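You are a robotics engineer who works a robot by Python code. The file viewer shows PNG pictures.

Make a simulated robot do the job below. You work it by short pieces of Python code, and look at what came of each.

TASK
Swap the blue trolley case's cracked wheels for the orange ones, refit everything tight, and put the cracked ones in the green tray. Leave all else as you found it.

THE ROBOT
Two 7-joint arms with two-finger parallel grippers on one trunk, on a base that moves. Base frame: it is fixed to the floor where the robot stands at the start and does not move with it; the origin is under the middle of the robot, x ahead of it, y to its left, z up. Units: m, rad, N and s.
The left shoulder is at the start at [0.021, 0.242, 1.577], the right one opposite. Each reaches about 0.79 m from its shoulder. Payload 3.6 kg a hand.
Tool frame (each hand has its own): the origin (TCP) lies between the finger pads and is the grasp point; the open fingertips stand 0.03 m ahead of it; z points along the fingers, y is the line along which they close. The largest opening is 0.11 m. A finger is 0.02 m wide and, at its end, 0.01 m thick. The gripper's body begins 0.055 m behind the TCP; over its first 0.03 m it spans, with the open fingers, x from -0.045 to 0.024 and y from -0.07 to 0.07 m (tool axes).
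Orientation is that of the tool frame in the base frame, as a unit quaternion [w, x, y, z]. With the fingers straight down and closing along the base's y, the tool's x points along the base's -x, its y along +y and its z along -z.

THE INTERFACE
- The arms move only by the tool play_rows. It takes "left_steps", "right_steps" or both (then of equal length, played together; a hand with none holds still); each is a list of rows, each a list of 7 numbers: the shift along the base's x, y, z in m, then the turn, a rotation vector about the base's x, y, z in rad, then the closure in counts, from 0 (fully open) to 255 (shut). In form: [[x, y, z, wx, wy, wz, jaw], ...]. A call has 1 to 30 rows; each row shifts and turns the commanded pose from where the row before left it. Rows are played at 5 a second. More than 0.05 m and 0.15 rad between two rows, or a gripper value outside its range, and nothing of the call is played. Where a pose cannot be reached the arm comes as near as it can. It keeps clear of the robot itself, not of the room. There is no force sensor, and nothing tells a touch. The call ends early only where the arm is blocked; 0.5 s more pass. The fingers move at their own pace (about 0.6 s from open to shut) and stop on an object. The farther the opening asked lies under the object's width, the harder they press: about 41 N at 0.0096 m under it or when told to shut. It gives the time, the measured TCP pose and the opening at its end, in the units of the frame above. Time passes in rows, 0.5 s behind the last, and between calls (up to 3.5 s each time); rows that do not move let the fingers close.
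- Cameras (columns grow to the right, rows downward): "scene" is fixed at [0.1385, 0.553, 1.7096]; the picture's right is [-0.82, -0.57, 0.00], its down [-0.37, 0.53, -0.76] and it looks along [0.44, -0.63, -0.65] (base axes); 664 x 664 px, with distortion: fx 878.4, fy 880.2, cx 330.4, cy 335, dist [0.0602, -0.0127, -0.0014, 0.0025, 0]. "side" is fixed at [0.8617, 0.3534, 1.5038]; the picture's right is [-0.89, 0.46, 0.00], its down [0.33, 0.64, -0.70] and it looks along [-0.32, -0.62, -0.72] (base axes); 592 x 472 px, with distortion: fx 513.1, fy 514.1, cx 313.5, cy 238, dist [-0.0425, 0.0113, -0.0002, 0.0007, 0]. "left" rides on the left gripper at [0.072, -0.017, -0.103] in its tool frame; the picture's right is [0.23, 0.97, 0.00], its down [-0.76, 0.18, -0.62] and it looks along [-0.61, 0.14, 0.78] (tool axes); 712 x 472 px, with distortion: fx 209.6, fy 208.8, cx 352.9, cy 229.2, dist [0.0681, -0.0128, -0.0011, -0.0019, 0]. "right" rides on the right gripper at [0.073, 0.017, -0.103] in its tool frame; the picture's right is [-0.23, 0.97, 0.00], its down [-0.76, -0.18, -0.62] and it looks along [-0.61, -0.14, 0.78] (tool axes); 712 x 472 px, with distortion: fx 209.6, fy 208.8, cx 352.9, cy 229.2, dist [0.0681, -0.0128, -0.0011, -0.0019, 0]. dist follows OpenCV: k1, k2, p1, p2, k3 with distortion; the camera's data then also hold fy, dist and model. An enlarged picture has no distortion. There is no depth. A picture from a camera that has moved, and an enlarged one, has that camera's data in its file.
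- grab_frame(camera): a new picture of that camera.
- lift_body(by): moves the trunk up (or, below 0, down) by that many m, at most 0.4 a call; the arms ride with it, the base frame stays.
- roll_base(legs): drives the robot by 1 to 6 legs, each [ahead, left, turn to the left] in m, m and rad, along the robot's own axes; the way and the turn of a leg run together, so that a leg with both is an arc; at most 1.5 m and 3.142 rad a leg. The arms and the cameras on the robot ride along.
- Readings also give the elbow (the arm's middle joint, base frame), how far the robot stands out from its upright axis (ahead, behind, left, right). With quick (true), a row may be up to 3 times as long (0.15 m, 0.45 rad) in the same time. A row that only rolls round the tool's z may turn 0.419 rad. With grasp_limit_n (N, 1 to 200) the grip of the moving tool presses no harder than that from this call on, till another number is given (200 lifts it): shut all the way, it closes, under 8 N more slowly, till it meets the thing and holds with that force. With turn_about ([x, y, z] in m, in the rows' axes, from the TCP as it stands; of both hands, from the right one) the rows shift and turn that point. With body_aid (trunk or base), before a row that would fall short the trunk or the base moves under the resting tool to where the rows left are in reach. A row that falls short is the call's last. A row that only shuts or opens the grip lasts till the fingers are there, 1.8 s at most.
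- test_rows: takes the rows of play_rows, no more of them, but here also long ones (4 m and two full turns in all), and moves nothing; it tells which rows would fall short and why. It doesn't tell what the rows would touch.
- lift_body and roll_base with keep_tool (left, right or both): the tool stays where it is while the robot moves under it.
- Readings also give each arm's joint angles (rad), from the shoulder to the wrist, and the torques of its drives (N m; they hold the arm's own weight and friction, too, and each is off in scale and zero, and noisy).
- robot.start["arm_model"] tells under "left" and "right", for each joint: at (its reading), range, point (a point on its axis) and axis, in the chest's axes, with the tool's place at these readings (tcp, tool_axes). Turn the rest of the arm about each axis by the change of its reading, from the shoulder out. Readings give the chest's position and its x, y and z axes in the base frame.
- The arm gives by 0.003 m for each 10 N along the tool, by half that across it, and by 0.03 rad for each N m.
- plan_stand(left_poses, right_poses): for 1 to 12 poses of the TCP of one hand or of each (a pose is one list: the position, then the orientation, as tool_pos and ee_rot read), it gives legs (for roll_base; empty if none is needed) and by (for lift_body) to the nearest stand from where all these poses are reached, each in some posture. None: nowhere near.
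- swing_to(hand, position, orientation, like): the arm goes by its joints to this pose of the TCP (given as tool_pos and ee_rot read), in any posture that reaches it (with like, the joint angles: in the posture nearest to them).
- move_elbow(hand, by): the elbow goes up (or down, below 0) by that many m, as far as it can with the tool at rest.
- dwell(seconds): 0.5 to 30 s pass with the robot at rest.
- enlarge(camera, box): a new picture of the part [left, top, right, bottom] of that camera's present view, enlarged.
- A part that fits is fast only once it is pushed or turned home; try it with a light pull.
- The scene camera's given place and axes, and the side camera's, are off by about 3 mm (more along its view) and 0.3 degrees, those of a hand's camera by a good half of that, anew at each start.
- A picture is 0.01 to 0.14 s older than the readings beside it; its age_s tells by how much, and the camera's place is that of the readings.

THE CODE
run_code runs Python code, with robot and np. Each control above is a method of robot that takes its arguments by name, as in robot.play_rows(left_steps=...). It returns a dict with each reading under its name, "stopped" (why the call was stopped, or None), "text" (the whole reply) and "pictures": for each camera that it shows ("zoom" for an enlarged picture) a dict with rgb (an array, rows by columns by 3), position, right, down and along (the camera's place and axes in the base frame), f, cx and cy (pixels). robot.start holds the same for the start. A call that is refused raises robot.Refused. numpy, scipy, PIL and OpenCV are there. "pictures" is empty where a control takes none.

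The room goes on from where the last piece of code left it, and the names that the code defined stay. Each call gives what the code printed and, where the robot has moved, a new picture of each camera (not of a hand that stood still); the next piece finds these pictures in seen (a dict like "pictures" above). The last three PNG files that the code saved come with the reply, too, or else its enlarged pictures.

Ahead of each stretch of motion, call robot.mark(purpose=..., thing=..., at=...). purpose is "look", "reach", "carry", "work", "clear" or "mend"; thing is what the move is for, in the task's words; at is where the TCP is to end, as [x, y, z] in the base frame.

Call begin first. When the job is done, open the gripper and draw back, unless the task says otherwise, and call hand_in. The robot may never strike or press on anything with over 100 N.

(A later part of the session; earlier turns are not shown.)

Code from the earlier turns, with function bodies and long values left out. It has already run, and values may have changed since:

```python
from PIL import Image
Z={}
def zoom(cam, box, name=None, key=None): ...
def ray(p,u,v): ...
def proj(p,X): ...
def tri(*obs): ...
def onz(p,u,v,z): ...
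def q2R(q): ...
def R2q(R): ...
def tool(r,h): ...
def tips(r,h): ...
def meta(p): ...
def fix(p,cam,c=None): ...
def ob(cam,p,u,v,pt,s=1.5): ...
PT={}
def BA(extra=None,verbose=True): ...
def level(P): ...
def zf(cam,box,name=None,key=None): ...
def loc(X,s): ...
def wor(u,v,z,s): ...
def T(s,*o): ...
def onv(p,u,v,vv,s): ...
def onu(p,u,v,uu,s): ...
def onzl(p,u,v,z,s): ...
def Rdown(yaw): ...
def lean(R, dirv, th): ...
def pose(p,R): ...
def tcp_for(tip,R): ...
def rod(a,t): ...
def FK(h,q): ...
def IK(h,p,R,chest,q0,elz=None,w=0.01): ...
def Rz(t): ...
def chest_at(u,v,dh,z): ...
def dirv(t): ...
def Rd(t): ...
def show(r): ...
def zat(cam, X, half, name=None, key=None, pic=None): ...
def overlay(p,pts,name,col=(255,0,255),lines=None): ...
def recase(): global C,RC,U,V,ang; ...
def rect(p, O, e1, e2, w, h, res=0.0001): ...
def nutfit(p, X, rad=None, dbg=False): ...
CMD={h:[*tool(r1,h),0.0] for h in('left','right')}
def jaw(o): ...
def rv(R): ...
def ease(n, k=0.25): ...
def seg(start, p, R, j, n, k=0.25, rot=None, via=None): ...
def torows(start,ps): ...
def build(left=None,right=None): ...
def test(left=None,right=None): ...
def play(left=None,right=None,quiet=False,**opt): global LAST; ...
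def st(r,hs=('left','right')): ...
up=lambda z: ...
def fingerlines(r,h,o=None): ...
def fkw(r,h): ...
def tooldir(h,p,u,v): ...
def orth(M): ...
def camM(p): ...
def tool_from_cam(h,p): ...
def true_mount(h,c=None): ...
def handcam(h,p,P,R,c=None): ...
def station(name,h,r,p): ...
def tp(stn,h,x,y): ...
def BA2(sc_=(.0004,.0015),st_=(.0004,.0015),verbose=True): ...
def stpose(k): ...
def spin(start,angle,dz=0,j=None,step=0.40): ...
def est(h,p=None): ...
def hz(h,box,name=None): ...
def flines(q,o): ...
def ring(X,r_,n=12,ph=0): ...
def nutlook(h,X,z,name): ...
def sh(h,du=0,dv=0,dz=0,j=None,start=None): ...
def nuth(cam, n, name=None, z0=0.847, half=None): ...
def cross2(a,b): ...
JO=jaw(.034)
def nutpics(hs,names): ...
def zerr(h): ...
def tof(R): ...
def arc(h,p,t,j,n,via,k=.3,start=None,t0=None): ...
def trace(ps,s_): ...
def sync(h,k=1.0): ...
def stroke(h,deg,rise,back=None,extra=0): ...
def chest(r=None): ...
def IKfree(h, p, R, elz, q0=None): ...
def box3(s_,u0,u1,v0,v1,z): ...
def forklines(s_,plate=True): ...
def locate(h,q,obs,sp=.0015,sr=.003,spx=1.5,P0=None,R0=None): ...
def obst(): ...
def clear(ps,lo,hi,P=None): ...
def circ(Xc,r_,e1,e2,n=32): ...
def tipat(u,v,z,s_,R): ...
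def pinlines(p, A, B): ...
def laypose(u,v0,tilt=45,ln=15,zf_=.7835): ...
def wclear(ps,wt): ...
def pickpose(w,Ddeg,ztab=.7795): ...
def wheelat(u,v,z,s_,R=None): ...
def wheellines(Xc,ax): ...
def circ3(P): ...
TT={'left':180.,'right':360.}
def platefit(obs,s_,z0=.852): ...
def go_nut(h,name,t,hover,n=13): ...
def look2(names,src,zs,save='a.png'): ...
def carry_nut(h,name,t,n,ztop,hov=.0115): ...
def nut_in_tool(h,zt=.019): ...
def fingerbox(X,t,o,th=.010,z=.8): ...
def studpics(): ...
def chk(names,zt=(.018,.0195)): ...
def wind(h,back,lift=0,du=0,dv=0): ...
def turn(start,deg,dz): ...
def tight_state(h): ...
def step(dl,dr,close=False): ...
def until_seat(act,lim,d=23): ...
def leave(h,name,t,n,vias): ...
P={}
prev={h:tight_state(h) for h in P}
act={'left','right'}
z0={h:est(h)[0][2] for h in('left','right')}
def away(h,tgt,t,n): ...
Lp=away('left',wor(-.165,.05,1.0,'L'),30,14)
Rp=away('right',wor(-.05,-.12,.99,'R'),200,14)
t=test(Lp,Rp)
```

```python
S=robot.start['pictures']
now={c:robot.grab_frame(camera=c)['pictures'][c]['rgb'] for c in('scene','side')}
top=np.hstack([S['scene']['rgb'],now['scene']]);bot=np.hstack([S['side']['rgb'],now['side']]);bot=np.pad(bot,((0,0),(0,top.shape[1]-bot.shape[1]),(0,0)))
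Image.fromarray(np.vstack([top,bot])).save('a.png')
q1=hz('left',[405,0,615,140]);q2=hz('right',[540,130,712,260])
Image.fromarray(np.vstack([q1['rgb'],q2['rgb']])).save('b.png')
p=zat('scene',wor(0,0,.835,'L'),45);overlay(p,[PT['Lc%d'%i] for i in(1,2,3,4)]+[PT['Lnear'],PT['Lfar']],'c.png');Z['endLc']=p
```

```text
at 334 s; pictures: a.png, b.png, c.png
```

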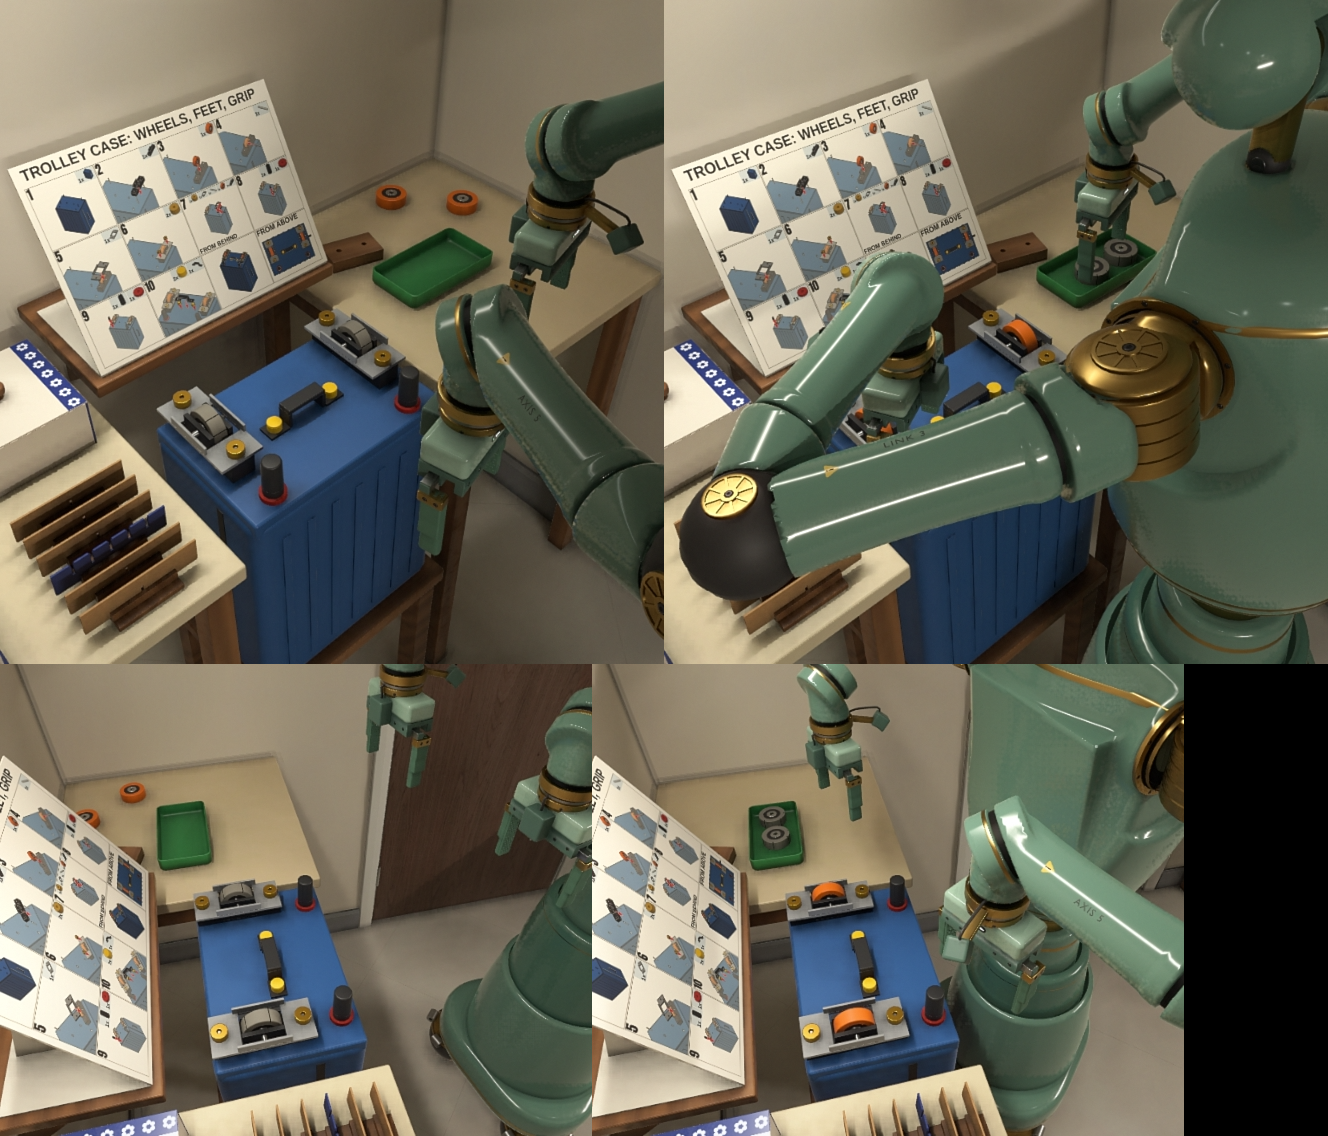

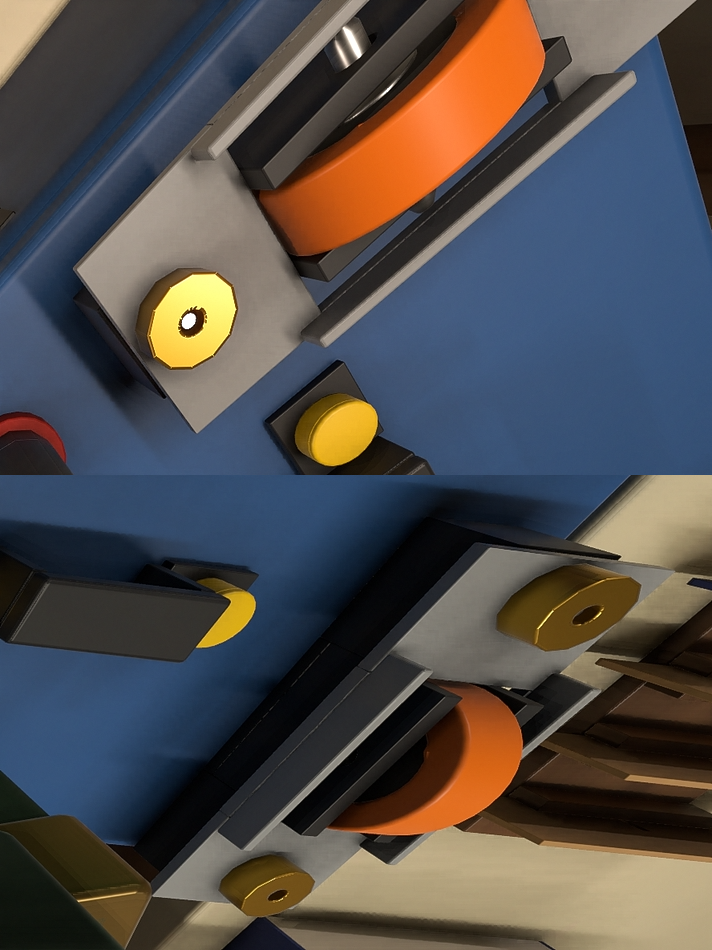

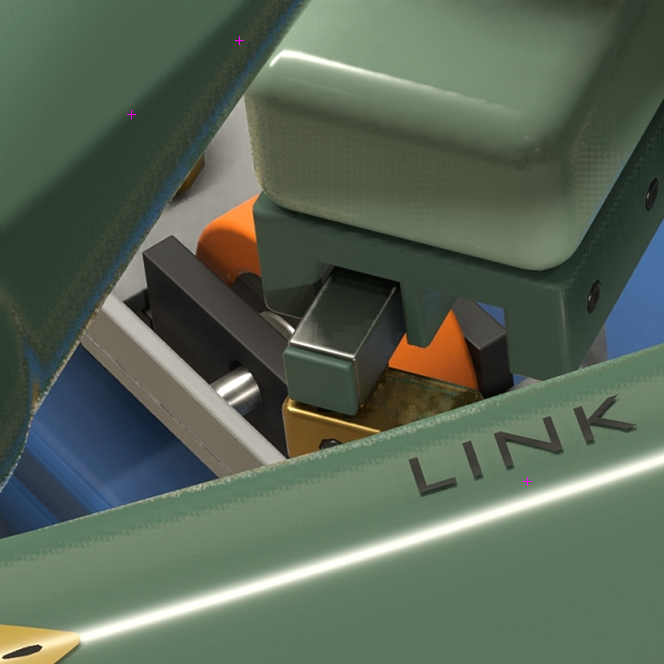

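Request:
hand_in()

```text
Handed in.
```

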